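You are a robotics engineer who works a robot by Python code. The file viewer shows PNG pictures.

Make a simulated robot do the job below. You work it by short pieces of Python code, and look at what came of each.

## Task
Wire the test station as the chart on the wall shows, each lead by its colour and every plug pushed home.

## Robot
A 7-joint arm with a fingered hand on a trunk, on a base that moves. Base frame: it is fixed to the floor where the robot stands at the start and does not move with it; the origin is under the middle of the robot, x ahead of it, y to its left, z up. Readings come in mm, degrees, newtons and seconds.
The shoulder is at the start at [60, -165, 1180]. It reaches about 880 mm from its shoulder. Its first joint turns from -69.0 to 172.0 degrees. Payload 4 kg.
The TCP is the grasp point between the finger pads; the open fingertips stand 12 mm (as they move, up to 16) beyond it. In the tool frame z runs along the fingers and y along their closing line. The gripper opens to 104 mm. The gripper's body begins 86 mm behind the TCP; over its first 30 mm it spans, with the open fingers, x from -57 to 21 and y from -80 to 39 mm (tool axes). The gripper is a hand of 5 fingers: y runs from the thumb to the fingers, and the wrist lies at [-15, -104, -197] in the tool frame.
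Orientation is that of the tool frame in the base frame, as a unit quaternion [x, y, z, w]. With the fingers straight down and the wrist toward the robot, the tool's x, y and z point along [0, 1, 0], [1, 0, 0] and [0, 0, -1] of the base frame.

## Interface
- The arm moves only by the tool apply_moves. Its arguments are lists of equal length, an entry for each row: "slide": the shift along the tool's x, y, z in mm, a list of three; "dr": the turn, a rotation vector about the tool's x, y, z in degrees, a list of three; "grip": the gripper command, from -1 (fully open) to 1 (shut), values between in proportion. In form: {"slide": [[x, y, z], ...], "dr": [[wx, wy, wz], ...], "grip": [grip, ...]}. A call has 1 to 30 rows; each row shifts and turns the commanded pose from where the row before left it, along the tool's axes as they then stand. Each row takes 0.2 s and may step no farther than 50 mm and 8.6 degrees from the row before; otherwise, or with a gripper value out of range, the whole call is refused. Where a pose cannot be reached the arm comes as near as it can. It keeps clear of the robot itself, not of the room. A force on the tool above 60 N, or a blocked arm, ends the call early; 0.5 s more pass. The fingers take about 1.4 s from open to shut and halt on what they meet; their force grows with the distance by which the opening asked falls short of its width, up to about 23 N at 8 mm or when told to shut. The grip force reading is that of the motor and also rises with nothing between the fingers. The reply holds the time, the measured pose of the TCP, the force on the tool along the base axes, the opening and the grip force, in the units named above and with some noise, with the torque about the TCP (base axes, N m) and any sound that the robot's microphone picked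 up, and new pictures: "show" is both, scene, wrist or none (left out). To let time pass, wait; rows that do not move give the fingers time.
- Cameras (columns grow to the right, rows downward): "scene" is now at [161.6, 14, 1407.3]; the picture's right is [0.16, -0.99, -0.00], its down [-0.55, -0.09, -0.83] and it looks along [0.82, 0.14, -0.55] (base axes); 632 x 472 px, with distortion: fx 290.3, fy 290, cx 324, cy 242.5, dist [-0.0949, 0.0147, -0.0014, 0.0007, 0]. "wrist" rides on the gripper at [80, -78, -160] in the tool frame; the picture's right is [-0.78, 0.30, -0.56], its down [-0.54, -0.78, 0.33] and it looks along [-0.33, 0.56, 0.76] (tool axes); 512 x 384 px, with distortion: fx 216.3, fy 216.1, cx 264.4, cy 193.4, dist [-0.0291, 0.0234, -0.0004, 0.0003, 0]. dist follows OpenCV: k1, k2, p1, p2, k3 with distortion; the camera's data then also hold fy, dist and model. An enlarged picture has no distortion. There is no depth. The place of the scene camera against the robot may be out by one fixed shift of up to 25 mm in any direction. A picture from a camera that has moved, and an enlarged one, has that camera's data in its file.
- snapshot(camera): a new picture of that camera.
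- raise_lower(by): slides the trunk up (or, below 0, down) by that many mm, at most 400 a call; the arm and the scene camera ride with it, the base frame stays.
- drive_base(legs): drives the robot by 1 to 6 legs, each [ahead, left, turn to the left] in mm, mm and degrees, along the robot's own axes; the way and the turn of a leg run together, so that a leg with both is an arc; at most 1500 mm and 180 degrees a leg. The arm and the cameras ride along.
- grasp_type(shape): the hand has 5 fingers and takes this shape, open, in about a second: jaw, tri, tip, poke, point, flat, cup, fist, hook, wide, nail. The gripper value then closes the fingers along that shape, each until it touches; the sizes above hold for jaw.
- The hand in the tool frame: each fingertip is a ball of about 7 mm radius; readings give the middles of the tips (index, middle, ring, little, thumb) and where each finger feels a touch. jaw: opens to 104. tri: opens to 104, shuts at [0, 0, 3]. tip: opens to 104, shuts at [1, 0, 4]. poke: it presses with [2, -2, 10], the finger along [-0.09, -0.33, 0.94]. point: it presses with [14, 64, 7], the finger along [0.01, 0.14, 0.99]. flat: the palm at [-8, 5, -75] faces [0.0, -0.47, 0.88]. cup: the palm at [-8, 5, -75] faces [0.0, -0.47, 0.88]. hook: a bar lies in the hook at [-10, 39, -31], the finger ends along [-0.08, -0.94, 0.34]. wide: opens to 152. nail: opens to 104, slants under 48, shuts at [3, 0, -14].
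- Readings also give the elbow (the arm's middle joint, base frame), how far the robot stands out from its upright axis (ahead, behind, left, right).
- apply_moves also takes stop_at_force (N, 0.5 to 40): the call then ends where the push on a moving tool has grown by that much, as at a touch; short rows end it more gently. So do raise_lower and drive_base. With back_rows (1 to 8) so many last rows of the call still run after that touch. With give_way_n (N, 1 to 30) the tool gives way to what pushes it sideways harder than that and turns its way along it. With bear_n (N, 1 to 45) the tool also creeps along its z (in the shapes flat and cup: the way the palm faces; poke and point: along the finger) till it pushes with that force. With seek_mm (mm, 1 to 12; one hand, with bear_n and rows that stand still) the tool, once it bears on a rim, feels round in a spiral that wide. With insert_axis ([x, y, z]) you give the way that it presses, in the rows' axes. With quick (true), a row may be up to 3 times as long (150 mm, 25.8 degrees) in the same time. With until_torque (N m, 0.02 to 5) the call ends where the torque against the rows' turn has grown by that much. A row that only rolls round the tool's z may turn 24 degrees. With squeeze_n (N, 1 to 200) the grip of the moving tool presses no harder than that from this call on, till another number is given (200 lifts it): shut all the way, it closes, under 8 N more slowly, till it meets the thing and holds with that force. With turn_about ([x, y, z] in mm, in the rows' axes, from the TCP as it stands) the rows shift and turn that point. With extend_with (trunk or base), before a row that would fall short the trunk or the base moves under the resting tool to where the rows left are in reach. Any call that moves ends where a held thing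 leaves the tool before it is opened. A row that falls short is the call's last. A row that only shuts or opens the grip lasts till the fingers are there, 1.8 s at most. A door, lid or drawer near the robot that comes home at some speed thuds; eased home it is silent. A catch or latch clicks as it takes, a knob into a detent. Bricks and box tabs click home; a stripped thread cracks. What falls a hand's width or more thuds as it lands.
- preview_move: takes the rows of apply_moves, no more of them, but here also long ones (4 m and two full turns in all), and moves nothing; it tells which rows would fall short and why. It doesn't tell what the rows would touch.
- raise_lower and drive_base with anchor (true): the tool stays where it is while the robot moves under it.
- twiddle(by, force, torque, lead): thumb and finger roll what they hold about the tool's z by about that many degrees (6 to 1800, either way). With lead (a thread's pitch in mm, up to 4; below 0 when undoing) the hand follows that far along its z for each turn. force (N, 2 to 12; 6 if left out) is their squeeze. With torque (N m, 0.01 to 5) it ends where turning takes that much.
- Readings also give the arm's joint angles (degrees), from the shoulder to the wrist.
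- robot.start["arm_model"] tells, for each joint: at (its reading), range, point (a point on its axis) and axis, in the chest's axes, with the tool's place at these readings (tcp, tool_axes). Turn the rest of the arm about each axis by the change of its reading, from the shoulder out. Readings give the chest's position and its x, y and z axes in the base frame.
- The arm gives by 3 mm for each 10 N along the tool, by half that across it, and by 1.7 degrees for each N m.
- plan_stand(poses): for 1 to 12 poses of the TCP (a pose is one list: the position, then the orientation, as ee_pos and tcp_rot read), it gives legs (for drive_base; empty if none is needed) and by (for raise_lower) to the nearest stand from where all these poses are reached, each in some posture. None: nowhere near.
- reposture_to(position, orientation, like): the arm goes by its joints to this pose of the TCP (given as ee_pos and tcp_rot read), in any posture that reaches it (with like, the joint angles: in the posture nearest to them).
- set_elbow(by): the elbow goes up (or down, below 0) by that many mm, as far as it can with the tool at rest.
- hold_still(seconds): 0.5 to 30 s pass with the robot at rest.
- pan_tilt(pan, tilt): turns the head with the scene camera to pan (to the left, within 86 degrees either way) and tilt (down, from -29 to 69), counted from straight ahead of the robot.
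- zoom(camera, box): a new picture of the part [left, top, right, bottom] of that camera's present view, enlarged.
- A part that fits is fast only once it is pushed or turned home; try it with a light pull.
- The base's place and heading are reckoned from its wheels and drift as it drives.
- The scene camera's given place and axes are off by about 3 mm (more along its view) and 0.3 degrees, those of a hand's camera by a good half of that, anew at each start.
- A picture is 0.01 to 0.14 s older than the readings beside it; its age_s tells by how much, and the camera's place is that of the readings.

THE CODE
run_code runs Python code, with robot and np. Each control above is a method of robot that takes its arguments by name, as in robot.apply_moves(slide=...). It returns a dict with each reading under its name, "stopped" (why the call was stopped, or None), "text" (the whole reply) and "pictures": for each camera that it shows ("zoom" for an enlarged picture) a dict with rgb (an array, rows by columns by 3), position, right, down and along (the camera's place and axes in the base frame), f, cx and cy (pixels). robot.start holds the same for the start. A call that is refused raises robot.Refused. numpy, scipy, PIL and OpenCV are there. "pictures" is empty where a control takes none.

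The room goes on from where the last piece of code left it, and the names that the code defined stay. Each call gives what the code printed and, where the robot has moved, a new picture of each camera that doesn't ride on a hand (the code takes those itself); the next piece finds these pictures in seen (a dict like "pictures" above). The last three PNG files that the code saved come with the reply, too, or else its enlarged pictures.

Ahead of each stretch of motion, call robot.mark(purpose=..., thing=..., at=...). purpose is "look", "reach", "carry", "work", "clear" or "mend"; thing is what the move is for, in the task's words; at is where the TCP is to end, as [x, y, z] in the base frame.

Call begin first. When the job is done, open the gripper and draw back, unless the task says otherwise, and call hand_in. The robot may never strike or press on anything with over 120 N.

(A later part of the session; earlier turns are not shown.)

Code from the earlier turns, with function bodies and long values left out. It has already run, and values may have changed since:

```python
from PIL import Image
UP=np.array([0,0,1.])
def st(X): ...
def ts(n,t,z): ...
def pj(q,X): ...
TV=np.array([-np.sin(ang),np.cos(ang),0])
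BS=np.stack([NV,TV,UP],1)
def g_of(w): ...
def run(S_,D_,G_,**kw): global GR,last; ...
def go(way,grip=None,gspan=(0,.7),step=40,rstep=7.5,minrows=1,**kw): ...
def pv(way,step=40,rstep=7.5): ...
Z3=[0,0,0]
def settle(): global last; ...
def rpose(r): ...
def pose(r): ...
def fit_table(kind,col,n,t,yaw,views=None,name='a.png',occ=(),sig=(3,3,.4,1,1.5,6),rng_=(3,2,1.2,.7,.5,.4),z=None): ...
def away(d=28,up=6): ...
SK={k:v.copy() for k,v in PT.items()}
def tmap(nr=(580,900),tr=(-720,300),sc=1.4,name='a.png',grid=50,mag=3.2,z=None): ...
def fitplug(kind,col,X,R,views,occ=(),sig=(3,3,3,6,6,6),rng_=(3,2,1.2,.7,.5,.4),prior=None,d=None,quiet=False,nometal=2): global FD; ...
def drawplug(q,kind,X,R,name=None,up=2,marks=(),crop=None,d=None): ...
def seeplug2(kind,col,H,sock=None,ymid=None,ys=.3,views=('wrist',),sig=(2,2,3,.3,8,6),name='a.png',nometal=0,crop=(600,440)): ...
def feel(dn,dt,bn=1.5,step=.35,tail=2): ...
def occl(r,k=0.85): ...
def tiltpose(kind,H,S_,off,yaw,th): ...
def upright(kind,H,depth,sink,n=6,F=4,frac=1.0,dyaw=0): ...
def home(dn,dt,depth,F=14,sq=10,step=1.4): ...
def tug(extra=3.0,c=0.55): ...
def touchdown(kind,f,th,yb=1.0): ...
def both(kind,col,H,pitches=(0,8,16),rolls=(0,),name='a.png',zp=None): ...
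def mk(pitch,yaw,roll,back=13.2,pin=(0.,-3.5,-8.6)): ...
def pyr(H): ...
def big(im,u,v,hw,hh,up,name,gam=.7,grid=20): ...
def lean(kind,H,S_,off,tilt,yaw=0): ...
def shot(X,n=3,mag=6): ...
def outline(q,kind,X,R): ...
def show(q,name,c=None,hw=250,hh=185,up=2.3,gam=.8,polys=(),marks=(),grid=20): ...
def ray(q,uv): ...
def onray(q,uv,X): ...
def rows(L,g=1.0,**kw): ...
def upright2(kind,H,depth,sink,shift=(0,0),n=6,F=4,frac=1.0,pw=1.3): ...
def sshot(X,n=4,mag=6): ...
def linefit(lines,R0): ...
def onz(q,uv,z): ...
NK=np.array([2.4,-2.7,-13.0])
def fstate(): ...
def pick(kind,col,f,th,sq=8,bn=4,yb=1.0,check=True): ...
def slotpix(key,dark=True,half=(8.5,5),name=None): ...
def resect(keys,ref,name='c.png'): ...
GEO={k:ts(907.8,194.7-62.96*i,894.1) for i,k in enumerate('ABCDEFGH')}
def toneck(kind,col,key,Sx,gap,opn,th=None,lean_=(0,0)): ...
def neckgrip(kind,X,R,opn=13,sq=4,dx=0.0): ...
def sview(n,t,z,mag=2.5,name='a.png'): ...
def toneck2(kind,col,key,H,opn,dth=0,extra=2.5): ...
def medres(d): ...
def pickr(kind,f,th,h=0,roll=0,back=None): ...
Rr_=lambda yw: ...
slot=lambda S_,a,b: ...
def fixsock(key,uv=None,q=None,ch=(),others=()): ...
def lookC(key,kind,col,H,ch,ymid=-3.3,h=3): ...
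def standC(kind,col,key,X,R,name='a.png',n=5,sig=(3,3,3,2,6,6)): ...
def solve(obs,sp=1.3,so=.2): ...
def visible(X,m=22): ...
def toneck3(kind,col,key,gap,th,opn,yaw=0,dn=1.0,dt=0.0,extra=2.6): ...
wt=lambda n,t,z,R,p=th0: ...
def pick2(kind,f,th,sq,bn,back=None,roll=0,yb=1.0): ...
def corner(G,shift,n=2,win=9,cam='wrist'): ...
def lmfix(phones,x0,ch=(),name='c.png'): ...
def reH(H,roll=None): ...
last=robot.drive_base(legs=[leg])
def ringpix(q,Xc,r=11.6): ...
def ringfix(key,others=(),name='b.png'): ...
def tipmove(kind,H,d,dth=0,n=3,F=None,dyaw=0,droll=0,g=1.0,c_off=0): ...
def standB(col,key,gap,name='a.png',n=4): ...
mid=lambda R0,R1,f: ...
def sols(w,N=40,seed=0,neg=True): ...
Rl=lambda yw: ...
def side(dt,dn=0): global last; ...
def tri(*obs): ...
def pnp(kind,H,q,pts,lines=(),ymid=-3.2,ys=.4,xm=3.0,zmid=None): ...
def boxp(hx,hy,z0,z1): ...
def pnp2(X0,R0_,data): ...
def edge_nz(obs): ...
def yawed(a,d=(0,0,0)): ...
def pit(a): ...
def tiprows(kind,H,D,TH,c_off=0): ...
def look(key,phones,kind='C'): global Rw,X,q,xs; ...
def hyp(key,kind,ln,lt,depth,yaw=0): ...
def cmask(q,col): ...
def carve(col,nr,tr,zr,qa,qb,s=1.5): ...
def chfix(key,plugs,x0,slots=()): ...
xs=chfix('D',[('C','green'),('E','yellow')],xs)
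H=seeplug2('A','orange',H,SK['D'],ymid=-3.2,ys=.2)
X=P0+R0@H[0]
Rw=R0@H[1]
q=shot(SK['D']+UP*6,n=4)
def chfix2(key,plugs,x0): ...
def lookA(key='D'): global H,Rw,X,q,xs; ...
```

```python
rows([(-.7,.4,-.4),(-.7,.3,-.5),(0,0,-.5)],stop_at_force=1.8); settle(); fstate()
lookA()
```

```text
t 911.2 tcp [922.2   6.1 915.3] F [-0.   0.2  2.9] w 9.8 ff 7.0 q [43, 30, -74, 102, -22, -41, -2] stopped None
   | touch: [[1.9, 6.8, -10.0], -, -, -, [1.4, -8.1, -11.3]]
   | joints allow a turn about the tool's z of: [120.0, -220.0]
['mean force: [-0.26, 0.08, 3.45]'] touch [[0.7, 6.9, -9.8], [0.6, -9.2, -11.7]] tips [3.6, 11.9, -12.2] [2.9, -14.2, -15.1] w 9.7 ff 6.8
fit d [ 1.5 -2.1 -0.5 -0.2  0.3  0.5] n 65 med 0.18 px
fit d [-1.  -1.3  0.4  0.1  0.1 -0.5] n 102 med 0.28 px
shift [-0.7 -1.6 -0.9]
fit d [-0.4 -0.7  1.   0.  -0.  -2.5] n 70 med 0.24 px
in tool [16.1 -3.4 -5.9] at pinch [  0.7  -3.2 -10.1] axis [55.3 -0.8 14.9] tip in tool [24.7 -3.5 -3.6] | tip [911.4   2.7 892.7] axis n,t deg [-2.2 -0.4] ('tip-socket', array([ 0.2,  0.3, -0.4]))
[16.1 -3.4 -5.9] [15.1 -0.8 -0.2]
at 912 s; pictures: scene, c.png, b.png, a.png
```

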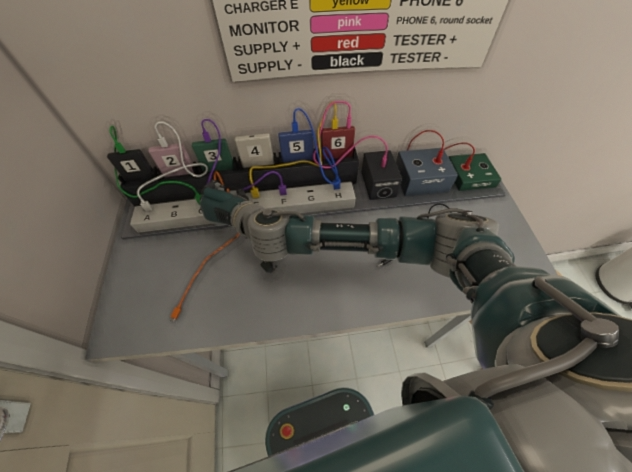

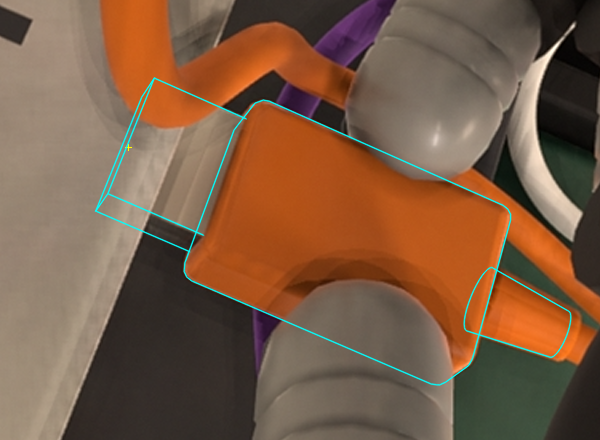

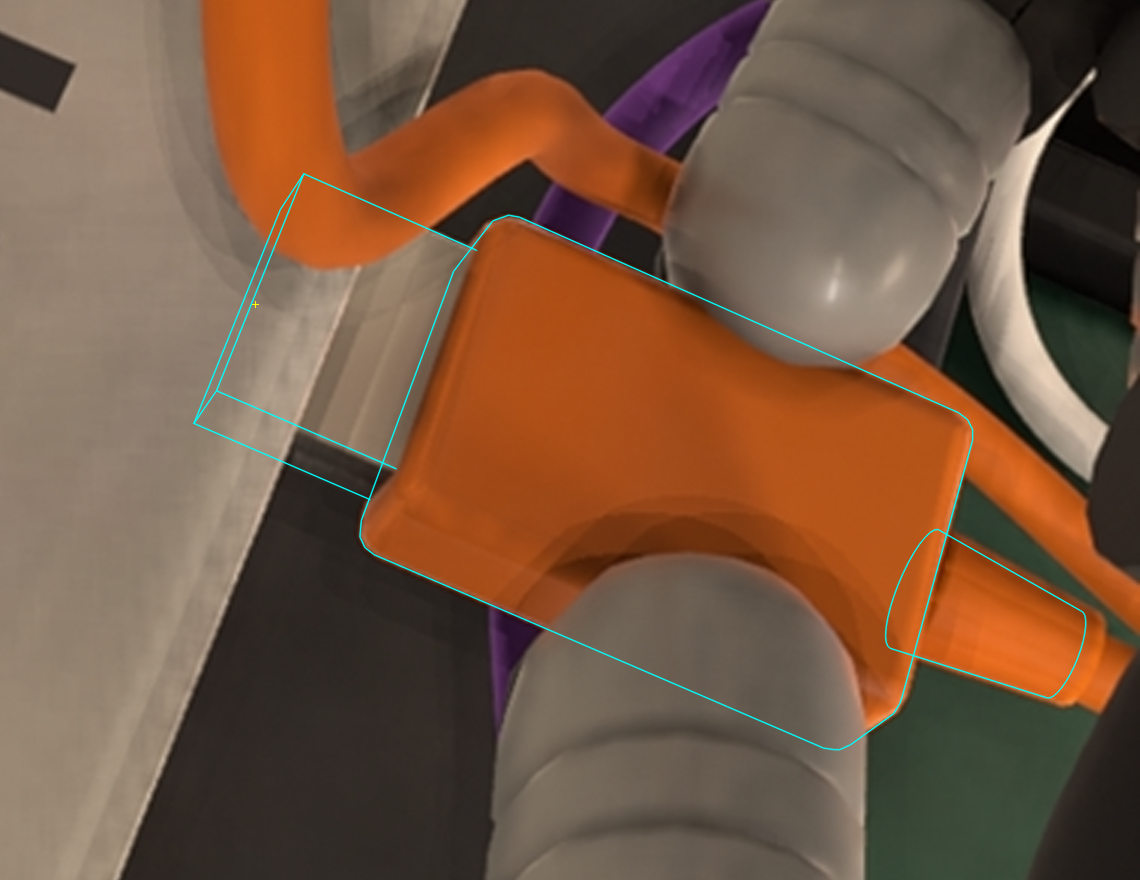

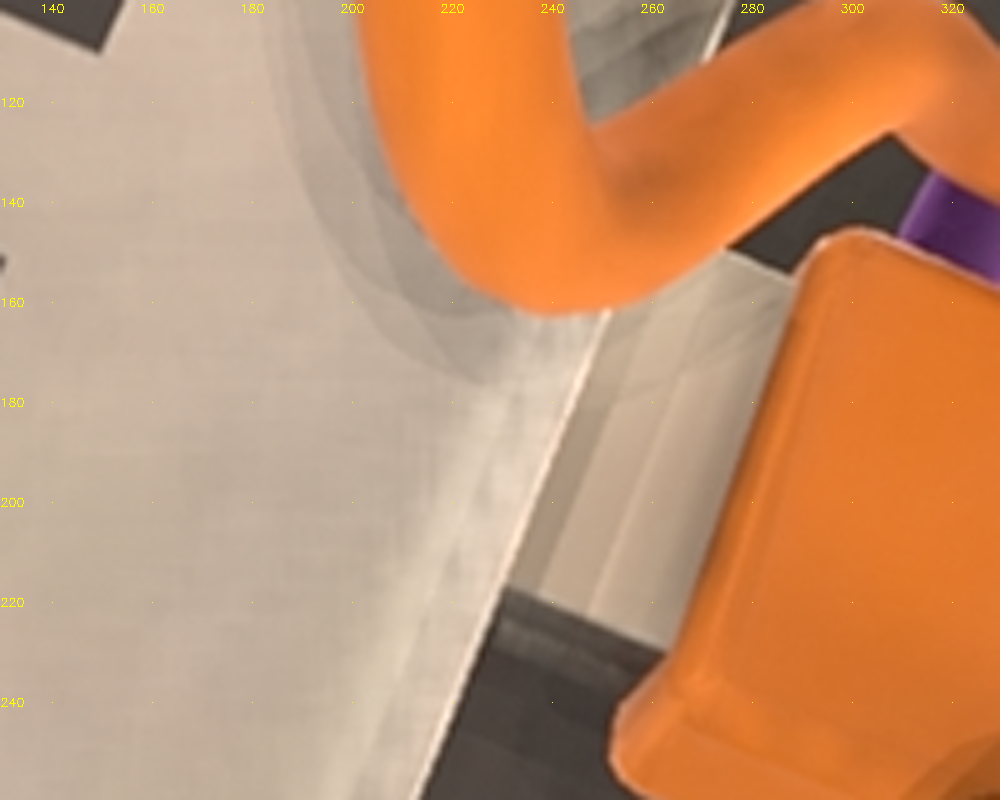

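```python
SK['D']=GEO['D']+ts(-.8,-1.2,-.4)
toneck3('A','orange','D',7.5,17,21,0,dn=.8,dt=0)
xs=chfix2('D',[('C','green'),('E','yellow')],xs)
Xh,Rh=hyp('D','A',1,0,1.4)
X,R=standC('A','orange','D',Xh,Rh,sig=(2,2,2,1,8,5)); fstate()
sview(905,0,920,4,'b.png')
```

```text
t 913.4 tcp [924.1   5.4 934.1] F [-0.4  0.5 -0.1] w 21.5 ff 0.0 q [45, 31, -74, 104, -19, -43, -4] stopped None
   | joints allow a turn about the tool's z of: [120.0, -220.0]
fit d [-0.2  0.1 -1.3 -0.   0.7  0.2] n 111 med 0.26 px
fit d [-0.2  1.  -0.5  0.   0.1 -0.5] n 114 med 0.25 px
shift [-1.  -0.6 -0.7]
fit d [ 0.3  0.9 -0.   0.1 -0.1 -5.2] n 107 med 0.28 px
D tip [-0.   0.1 -1.7] axis n,t [-0.9 -5.2] yaw 0.0 | neck-socket [ 0.6  3.8 38.9] neck-NK in tool [1.6 3.8 1. ]
['mean force: [-0.04, 0.14, 0.1]'] touch [] tips [2.7, 18.3, -14.2] [1.5, -18.7, -15.8] w 21.5 ff 0.0
at 914 s; pictures: scene, a.png, b.png
```

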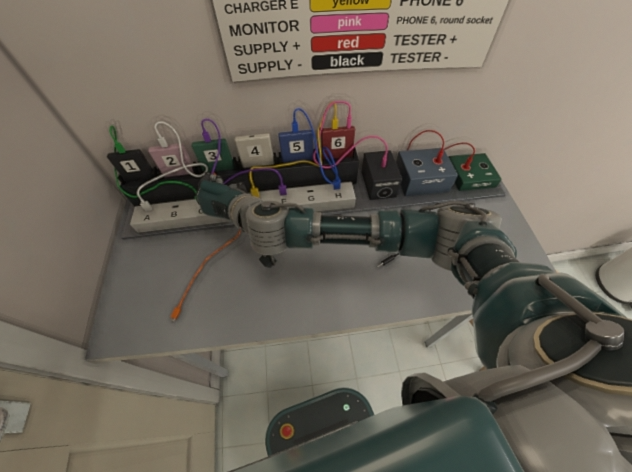

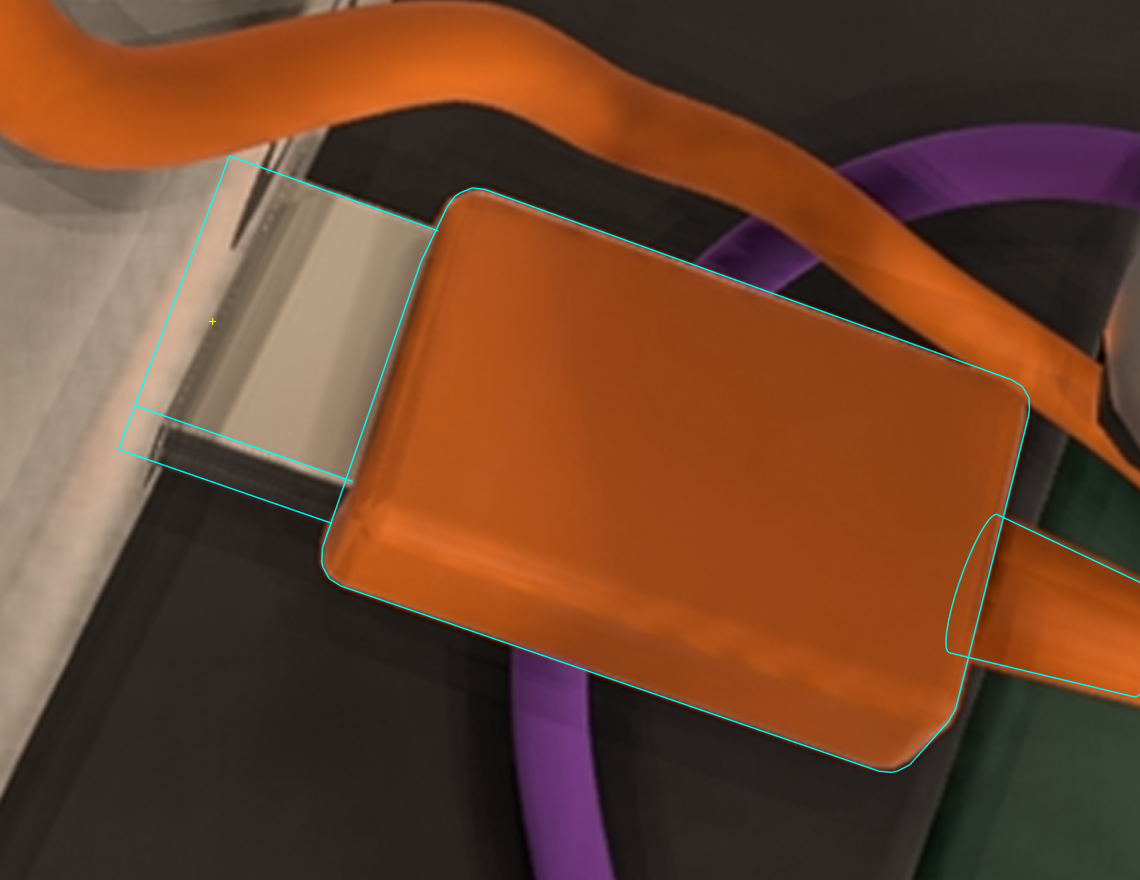

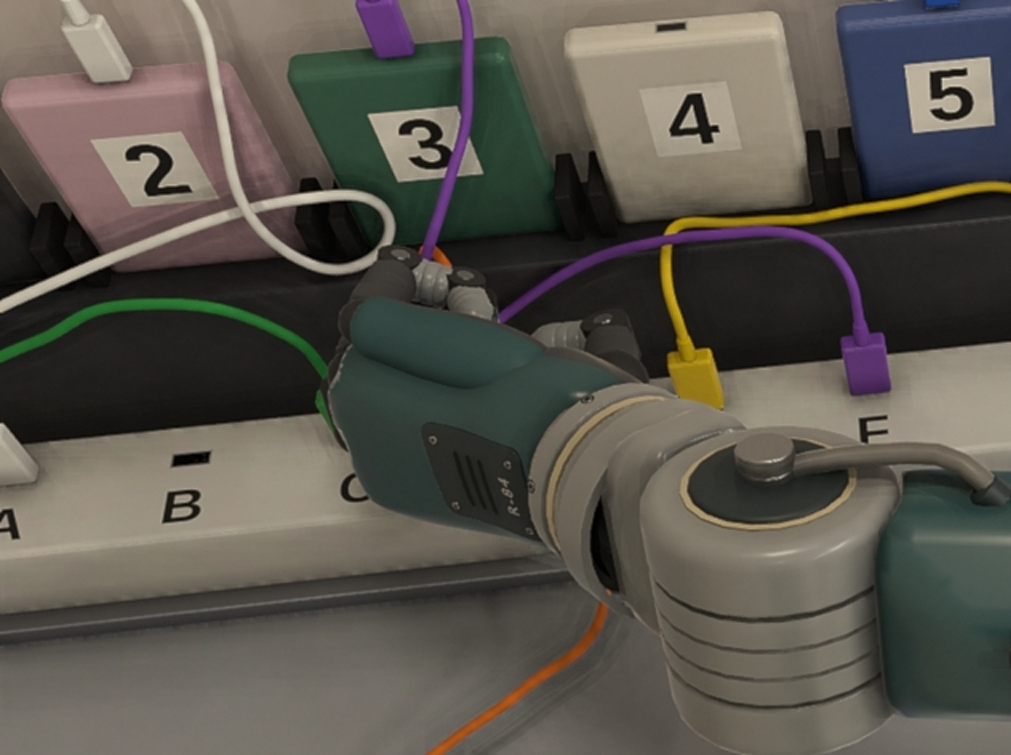

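```python
show(shot(SK['D']+UP*38,n=3,mag=5),'a.png',grid=0)
```

```text
at 914 s; pictures: a.png
```

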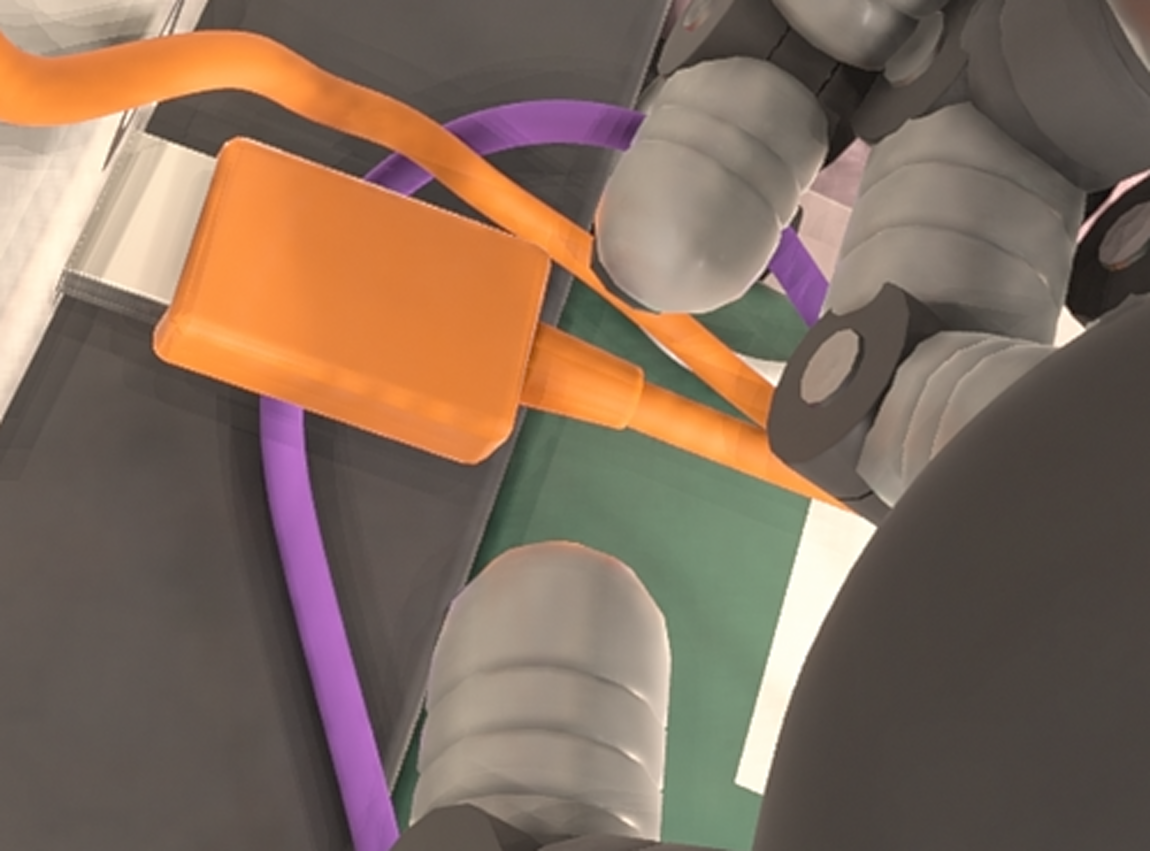

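```python
neckgrip('A',X,R,17,4,-2.6)
show(shot(SK['D']+UP*28,n=2,mag=5),'a.png',grid=0)
P0,R0=pose(last); print(st(P0+R0@NK-SK['D']))
```

```text
shift in tool [-1.   3.8  1. ]
t 915.7 tcp [927.3   8.8 933.6] F [ 0.1 -0.5  0.2] w 0.9 ff 4.2 q [45, 30, -74, 103, -19, -43, -4] stopped None
   | touch: [[4.6, 0.2, -12.8], -, -, -, [3.9, -5.7, -13.0]]
   | joints allow a turn about the tool's z of: [120.0, -220.0]
['mean force: [-0.4, 0.25, 0.14]'] touch [[4.1, 0.1, -11.8], [2.4, -5.0, -13.5]] tips [3.5, 5.0, -14.4] [2.1, -10.6, -14.4] w 0.1 ff 4.5
[ 3.1  2.7 42. ]
at 916 s; pictures: scene, a.png
```

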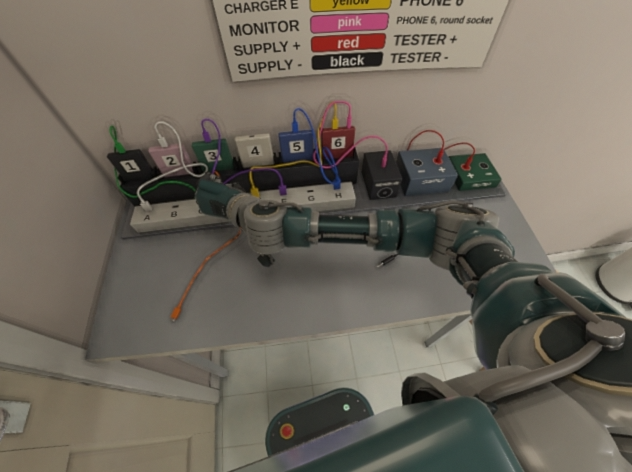

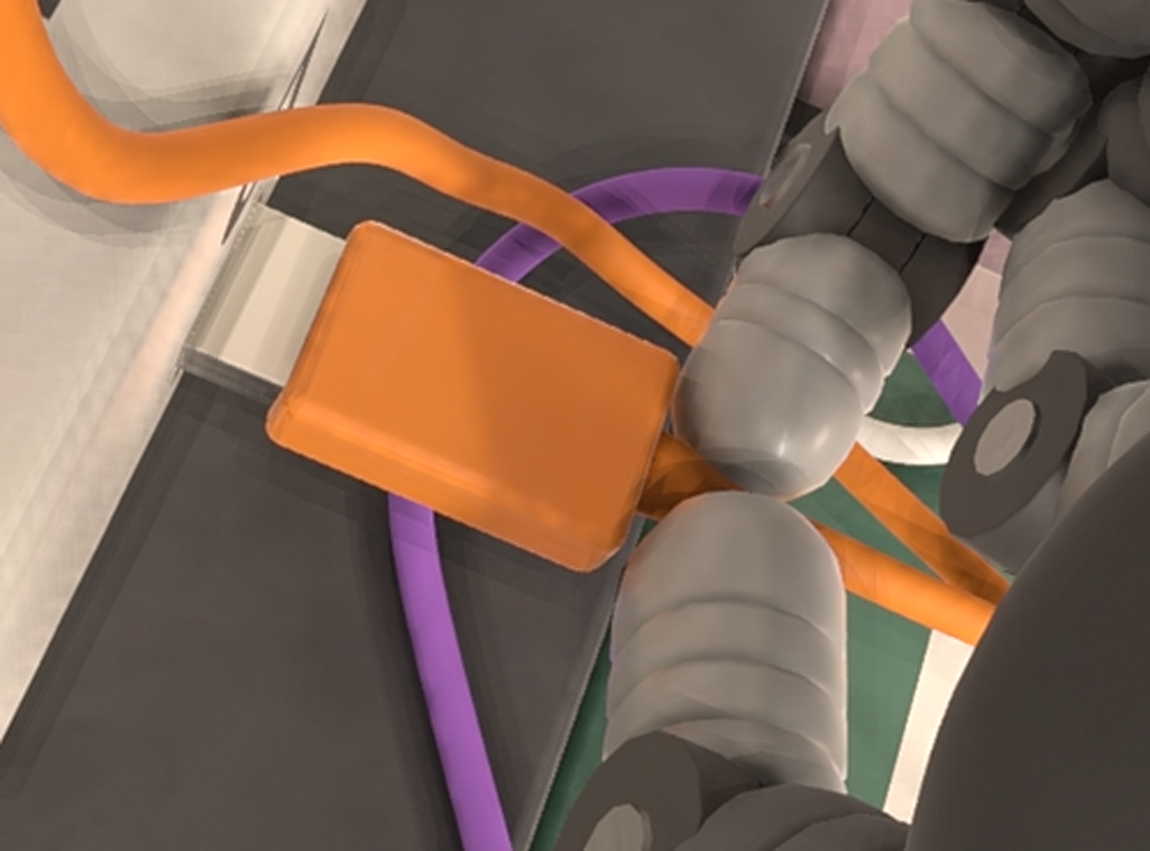

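```python
xs=chfix2('D',[('C','green'),('E','yellow')],xs)
Xh,Rh=hyp('D','A',2,3,1.6)
X,R=standC('A','orange','D',Xh,Rh,sig=(2,2,2,1,8,5),name='b.png')
nk=st(X-R[:,0]*31.9-SK['D']); P0,R0=pose(last); print(nk,st(P0+R0@NK-SK['D']))
```

```text
fit d [-0.7 -1.5  0.5  0.   0.6  0.2] n 110 med 0.25 px
fit d [-0.8 -0.7  0.8  0.   0.1 -0.6] n 114 med 0.31 px
shift [ 0.5 -1.2  0. ]
fit d [-0.  -0.1 -0.  -0.1  0.4  1.7] n 93 med 0.22 px
D tip [-0.1  0.1 -1.6] axis n,t [-2.4 -1.3] yaw 0.1 | neck-socket [ 1.6  1.  39.2] neck-NK in tool [ 2.  -2.4  0.5]
[ 1.6  1.  39.2] [ 1.7  3.4 41.3]
at 916 s; pictures: b.png
```

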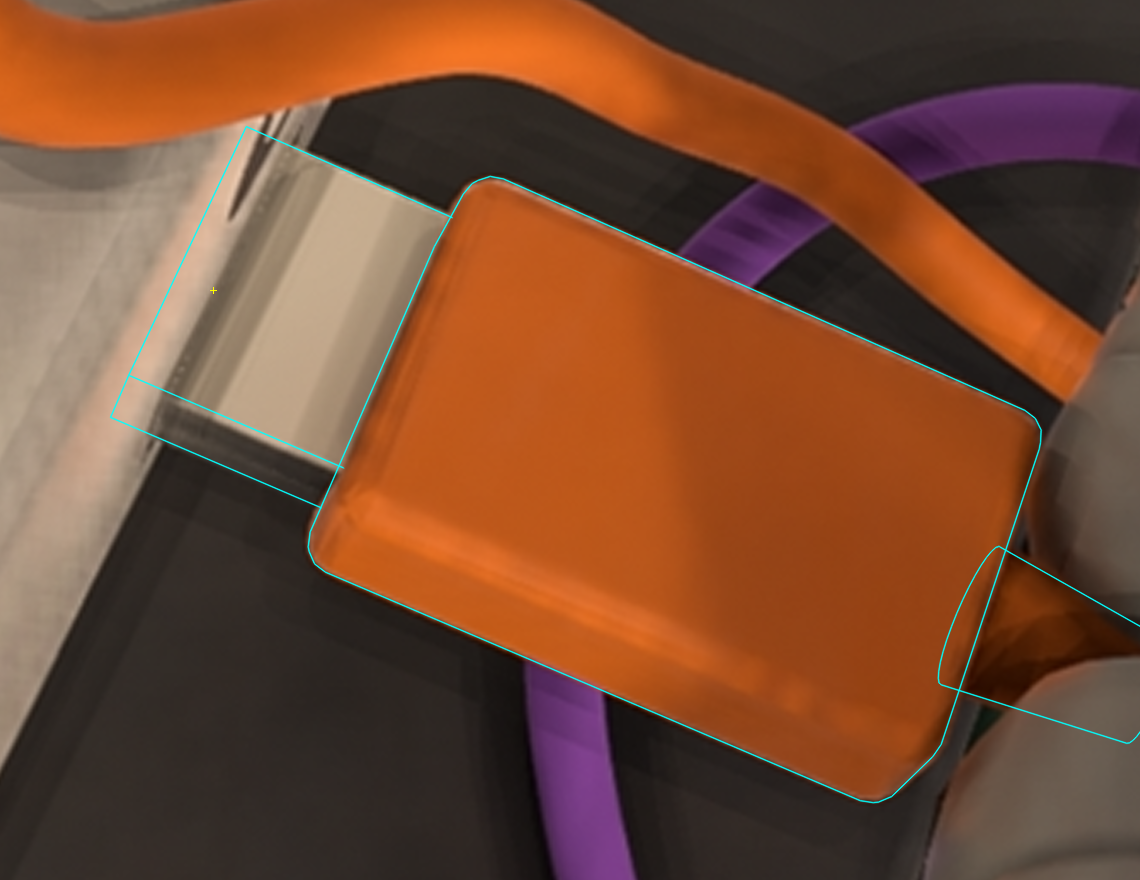

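```python
robot.mark(purpose='work',thing='press orange big plug home in charger D',at=(P0+BS@np.array([-1.4,-1,-11])).tolist())
home(-1.4,-1.0,19.5,F=15,sq=7); settle(); fstate()
show(shot(SK['D']+UP*18,n=3,mag=5),'a.png',grid=0)
```

```text
t 919.7 tcp [925.    9.5 925.5] F [-0.9 -0.   2.1] w 0.2 ff 7.1 q [44, 30, -74, 102, -21, -42, -3] stopped stopped in row 15: the force on the tool changed by as much as was asked; the commanded pose now lies on the row's line, as far along as the tool got
   | touch: [[5.3, 0.2, -12.9], -, -, -, [1.8, -5.1, -13.2]]
   | joints allow a turn about the tool's z of: [120.0, -220.0]
   | heard: snap
   | stopped in row 15: the force on the tool changed by as much as was asked; the commanded pose now lies on the row's line, as far along as the tool got
['mean force: [0.27, -0.14, 2.4]'] touch [[4.5, 0.8, -12.3], [2.5, -4.6, -12.6]] tips [3.5, 5.0, -14.4] [2.4, -9.7, -16.2] w 0.2 ff 7.9
at 920 s; pictures: scene, a.png
```

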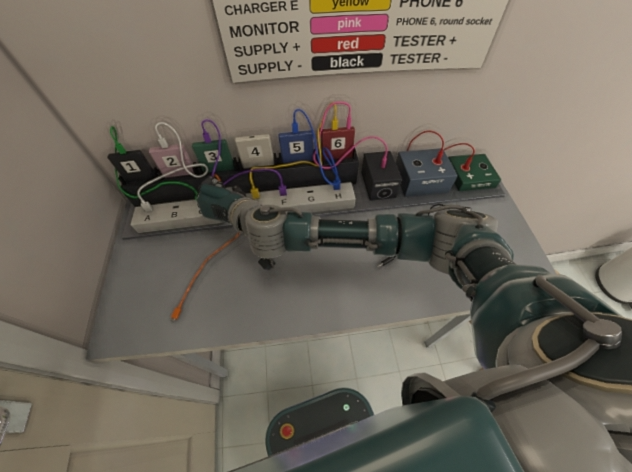

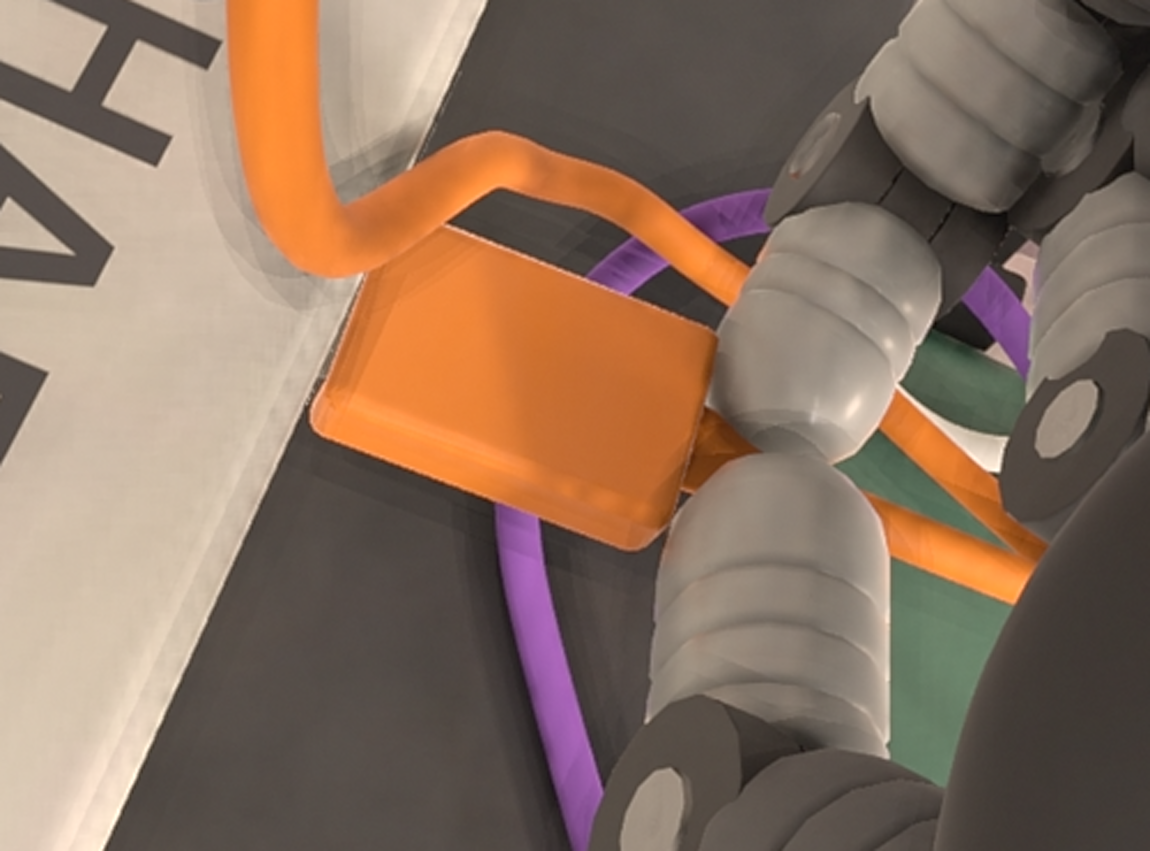

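```python
robot.mark(purpose='work',thing='light pull on orange big plug',at=(pose(last)[0]+UP*3.9).tolist())
rows([(0,0,1.3)]*3,stop_at_force=5.5); settle(); fstate()
xs=chfix2('D',[('C','green'),('E','yellow')],xs)
Xh,Rh=hyp('D','A',0,0,8.6)
X,R=standC('A','orange','D',Xh,Rh,sig=(2,2,2,1,3,3),name='b.png')
tmap((590,900),(-60,200),3.2,'a.png',grid=20,mag=5)
```

```text
t 921.8 tcp [925.3   9.8 926.2] F [-0.5  0.6  0.4] w 0.1 ff 6.7 q [44, 30, -74, 102, -21, -42, -3] stopped None
   | touch: [[3.2, -0.2, -13.4], -, -, -, [2.2, -4.7, -13.7]]
   | joints allow a turn about the tool's z of: [120.0, -220.0]
['mean force: [-0.73, -0.14, -0.04]'] touch [[3.6, -0.4, -11.8], [2.6, -5.2, -12.2]] tips [3.7, 4.1, -14.2] [2.6, -10.1, -15.9] w 0.1 ff 5.5
fit d [ 1.8  0.4 -2.1  0.1  0.6  0.4] n 109 med 0.25 px
fit d [ 1.6  1.4 -1.1 -0.   0.1 -0.6] n 113 med 0.31 px
shift [-0.5  0.2 -1.7]
fit d [-0.6  0.   0.  -0.   2.1 -1.4] n 90 med 0.12 px
D tip [-0.3 -0.2 -8. ] axis n,t [-2.1 -1.4] yaw 0.0 | neck-socket [ 1.2  0.9 32.7] neck-NK in tool [ 2.9 -2.3  1.1]
at 922 s; pictures: scene, b.png, a.png
```

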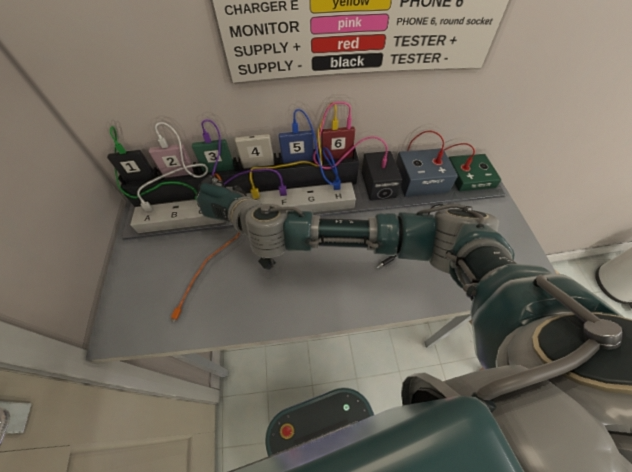

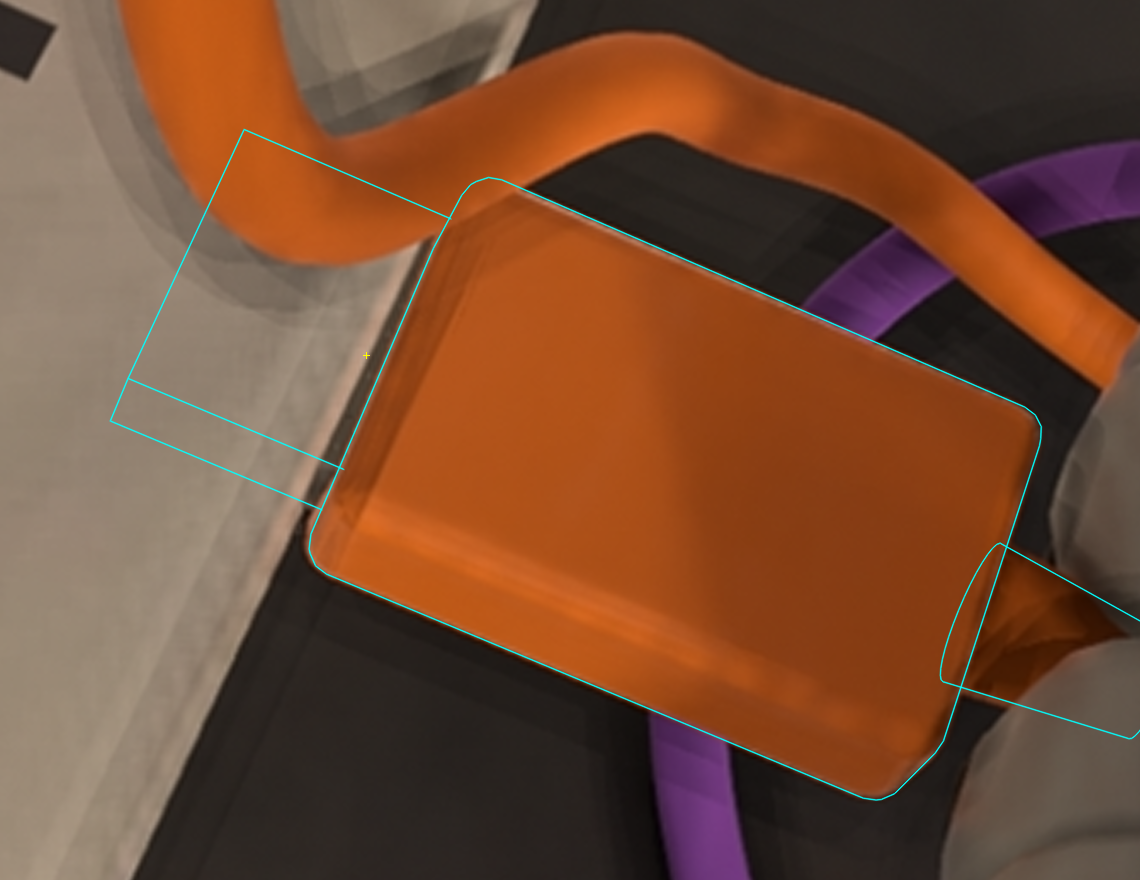

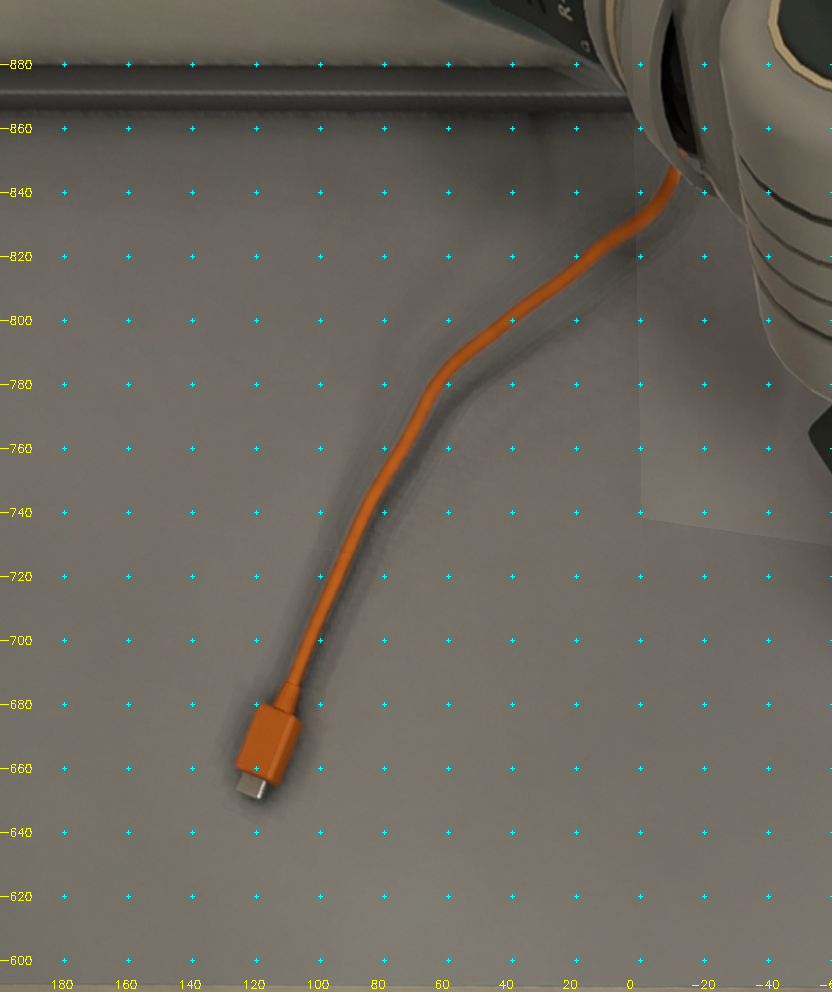

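```python
ims=[]
for k,col in (('C','green'),('D','orange'),('E','yellow'),('F','purple'),('A','white')):
    S_=GEO[k]+xs
    if not visible(S_,20): continue
    qq=shot(S_+UP*8,n=5); R_=np.stack([-UP,TV,np.cross(-UP,TV)],1)
    X_,R_=fitplug('A',col,S_+UP*.3,R_,[qq],occl(last),sig=(1,.3,.15,.5,1.5,1.5),nometal=99,rng_=(2,1.2,.7,.5,.4)); print(k,st(X_-S_),(BS.T@R_)[:2,0]*57.3)
    show(qq,'t.png',c=pj(qq,S_+UP*3),hw=80,hh=80,up=2.6,grid=0); ims.append(np.asarray(Image.open('t.png')))
Image.fromarray(np.hstack(ims)).save('a.png'); import os; os.remove('t.png')
```

```text
fit d [-0.1 -0.  -0.1 -0.4  0.5  0.5] n 109 med 0.28 px
C [-0.1 -0.   0.4] [-0.5  0.4]
fit d [-0.4 -0.  -0.   0.   1.3 -1.1] n 89 med 0.12 px
D [-0.  -0.   0.7] [-1.3 -1.1]
fit d [-0.1 -0.  -0.1  0.1 -0.3 -0.6] n 112 med 0.32 px
E [-0.1 -0.   0.4] [ 0.3 -0.6]
fit d [-0.  -0.4  0.1 -0.2  0.6  0.4] n 105 med 0.19 px
A [ 0.1 -0.4  0.3] [-0.6  0.4]
at 922 s; pictures: a.png
```

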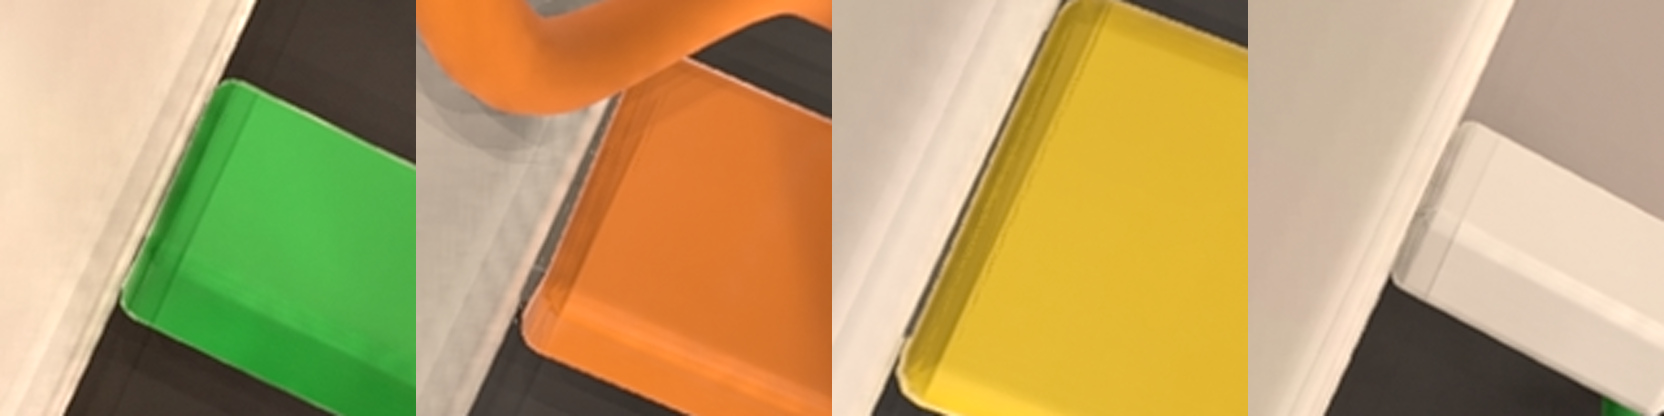

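```python
robot.mark(purpose='work',thing='press orange big plug home in charger D',at=(pose(last)[0]-UP*5).tolist())
rows([(-.5,-.4,-2.2),(-.3,-.3,-1.6)]+[(0,0,-1.4)]*6,stop_at_force=13); settle(); fstate()
xs=chfix2('D',[('C','green'),('E','yellow')],xs)
ims=[]
for k,col in (('C','green'),('D','orange'),('E','yellow')):
    S_=GEO[k]+xs
    qq=shot(S_+UP*8,n=5); R_=np.stack([-UP,TV,np.cross(-UP,TV)],1)
    X_,R_=fitplug('A',col,S_+UP*.3,R_,[qq],occl(last),sig=(1,.3,.15,.5,1.5,1.5),nometal=99,rng_=(2,1.2,.7,.5,.4)); print(k,st(X_-S_),(BS.T@R_)[:2,0]*57.3)
    show(qq,'t.png',c=pj(qq,S_+UP*3),hw=80,hh=80,up=2.6,grid=0); ims.append(np.asarray(Image.open('t.png')))
Image.fromarray(np.hstack(ims)).save('a.png'); os.remove('t.png')
fC=fit_table('C','orange',657,120,160,name='b.png')
```

```text
t 924.2 tcp [924.7   9.  926.5] F [ 0.7 -0.6 13.5] w 0.1 ff 7.0 q [44, 30, -73, 102, -22, -42, -3] stopped None
   | touch: [[7.9, 1.0, -9.2], -, -, -, [4.4, -5.9, -9.7]]
   | joints allow a turn about the tool's z of: [120.0, -220.0]
['mean force: [-0.02, 0.82, 12.87]'] touch [[8.1, 1.2, -9.5], [4.2, -5.3, -10.3]] tips [5.4, 4.1, -12.4] [0.8, -9.7, -14.1] w 0.1 ff 7.0
fit d [-1.7 -1.8 -0.6 -0.   0.6  0.3] n 99 med 0.23 px
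fit d [-1.8 -1.1 -0.2  0.2  0.1 -0.5] n 113 med 0.30 px
shift [-0.2 -0.9  0.1]
fit d [-0.1 -0.1 -0.  -0.4  0.6  0.3] n 100 med 0.28 px
C [-0.  -0.1  0.4] [-0.6  0.3]
fit d [-0.1  0.   0.   0.   1.6 -1.3] n 73 med 0.22 px
D [0.  0.  0.4] [-1.6 -1.3]
fit d [-0.1 -0.  -0.1  0.5 -0.1 -0.6] n 112 med 0.34 px
E [-0.1 -0.   0.4] [ 0.1 -0.6]
fit d [-0.4 -0.3 -0.1  0.4  0.1 -1.6] n 146 med 0.25 px
orange C [657.5 120.2 854.5] yaw 158.4 pitch -0.1 roll 0.4
at 925 s; pictures: scene, a.png, b.png
```

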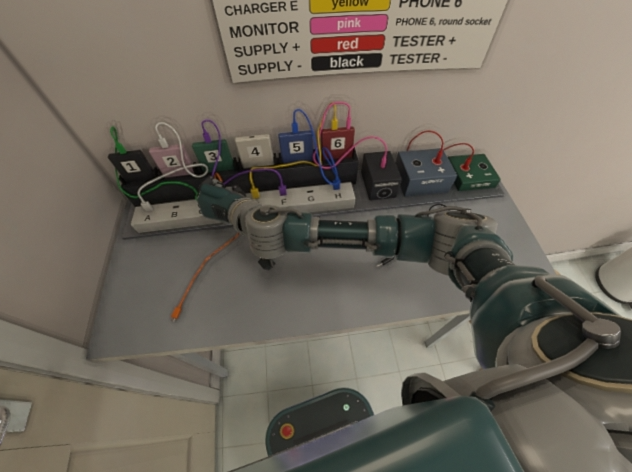

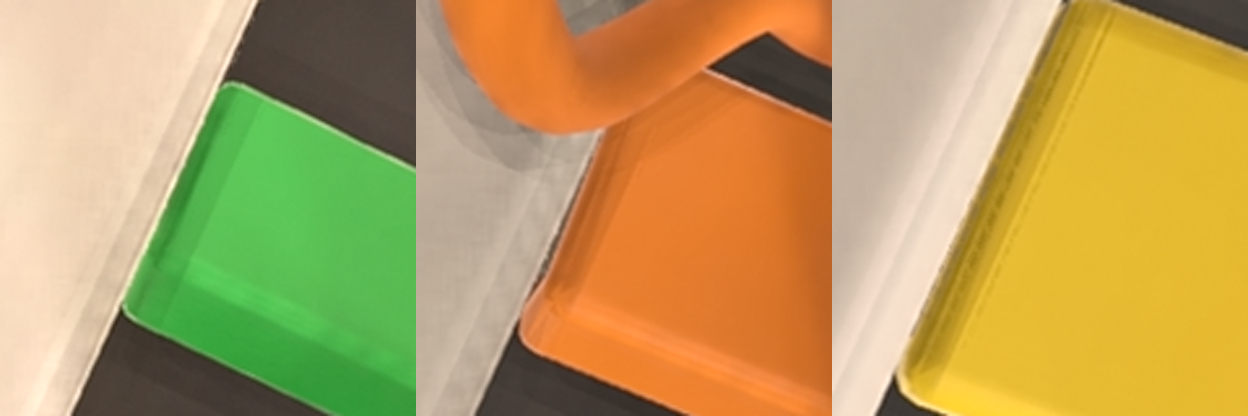

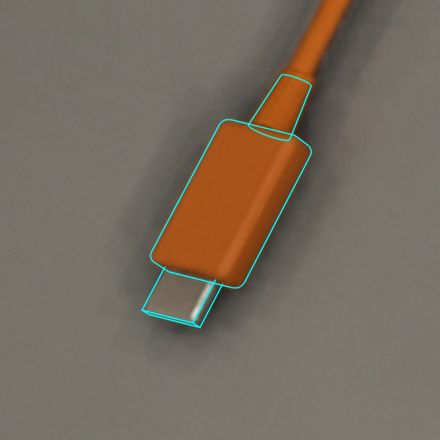

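```python
robot.mark(purpose='clear',thing='orange big plug',at=away(34,14)[0].tolist())
Rr=rpose(last)[1]
run([Rr.T@(UP*4),Rr.T@(UP*3.5),Z3,Z3],[Z3]*4,[1,1,g_of(19),g_of(19)])
w=pickr('C',fC,5,26,0,14.5)
P,R=pose(last); a=away(34,8)
way=[a,(ts(800,45,955),mid(R,w[1],.35)),(ts(700,103,925),mid(R,w[1],.88)),w]
pv(way)
robot.mark(purpose='reach',thing='orange lead small plug',at=w[0].tolist())
go(way,grip=g_of(20),gspan=(.3,.7)); settle()
fC=fit_table('C','orange',*fC,views=['wrist'],occ=occl(last),name='b.png')
sview(930,-10,950,2.6,'c.png')
```

```text
t 927.0 tcp [924.1   8.  924.5] F [ 0.6 -0.1  0.6] w 19.5 ff 0.0 q [44, 30, -74, 102, -21, -42, -3] stopped None
   | mean force: [0.09, -0.1, 0.07]
   | joints allow a turn about the tool's z of: [120.0, -220.0]
12 rows: every row is in reach
fingertips at the last pose, as now bent (base frame): [[615.0, 316.0, 883.0], [627.0, 294.0, 915.0], [643.0, 289.0, 922.0], [654.0, 287.0, 928.0], [611.0, 282.0, 885.0]]
t 929.9 tcp [671.9 115.9 867.2] F [ 0.9 -0.4  0.3] w 19.6 ff 0.0 q [32, 7, -59, 107, 30, -77, 14] stopped None
   | joints allow a turn about the tool's z of: [60.0, -190.0]
   rows 12 err [-0.9 -0.6 -2.8] [-0.1 -0.4  0.5]
fit d [ 0.5 -0.3 -0.2  0.3  1.8 -1.1] n 101 med 0.28 px
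orange C [657.2 120.6 854.3] yaw 157.3 pitch -1.8 roll 0.3
at 930 s; pictures: scene, b.png, c.png
```

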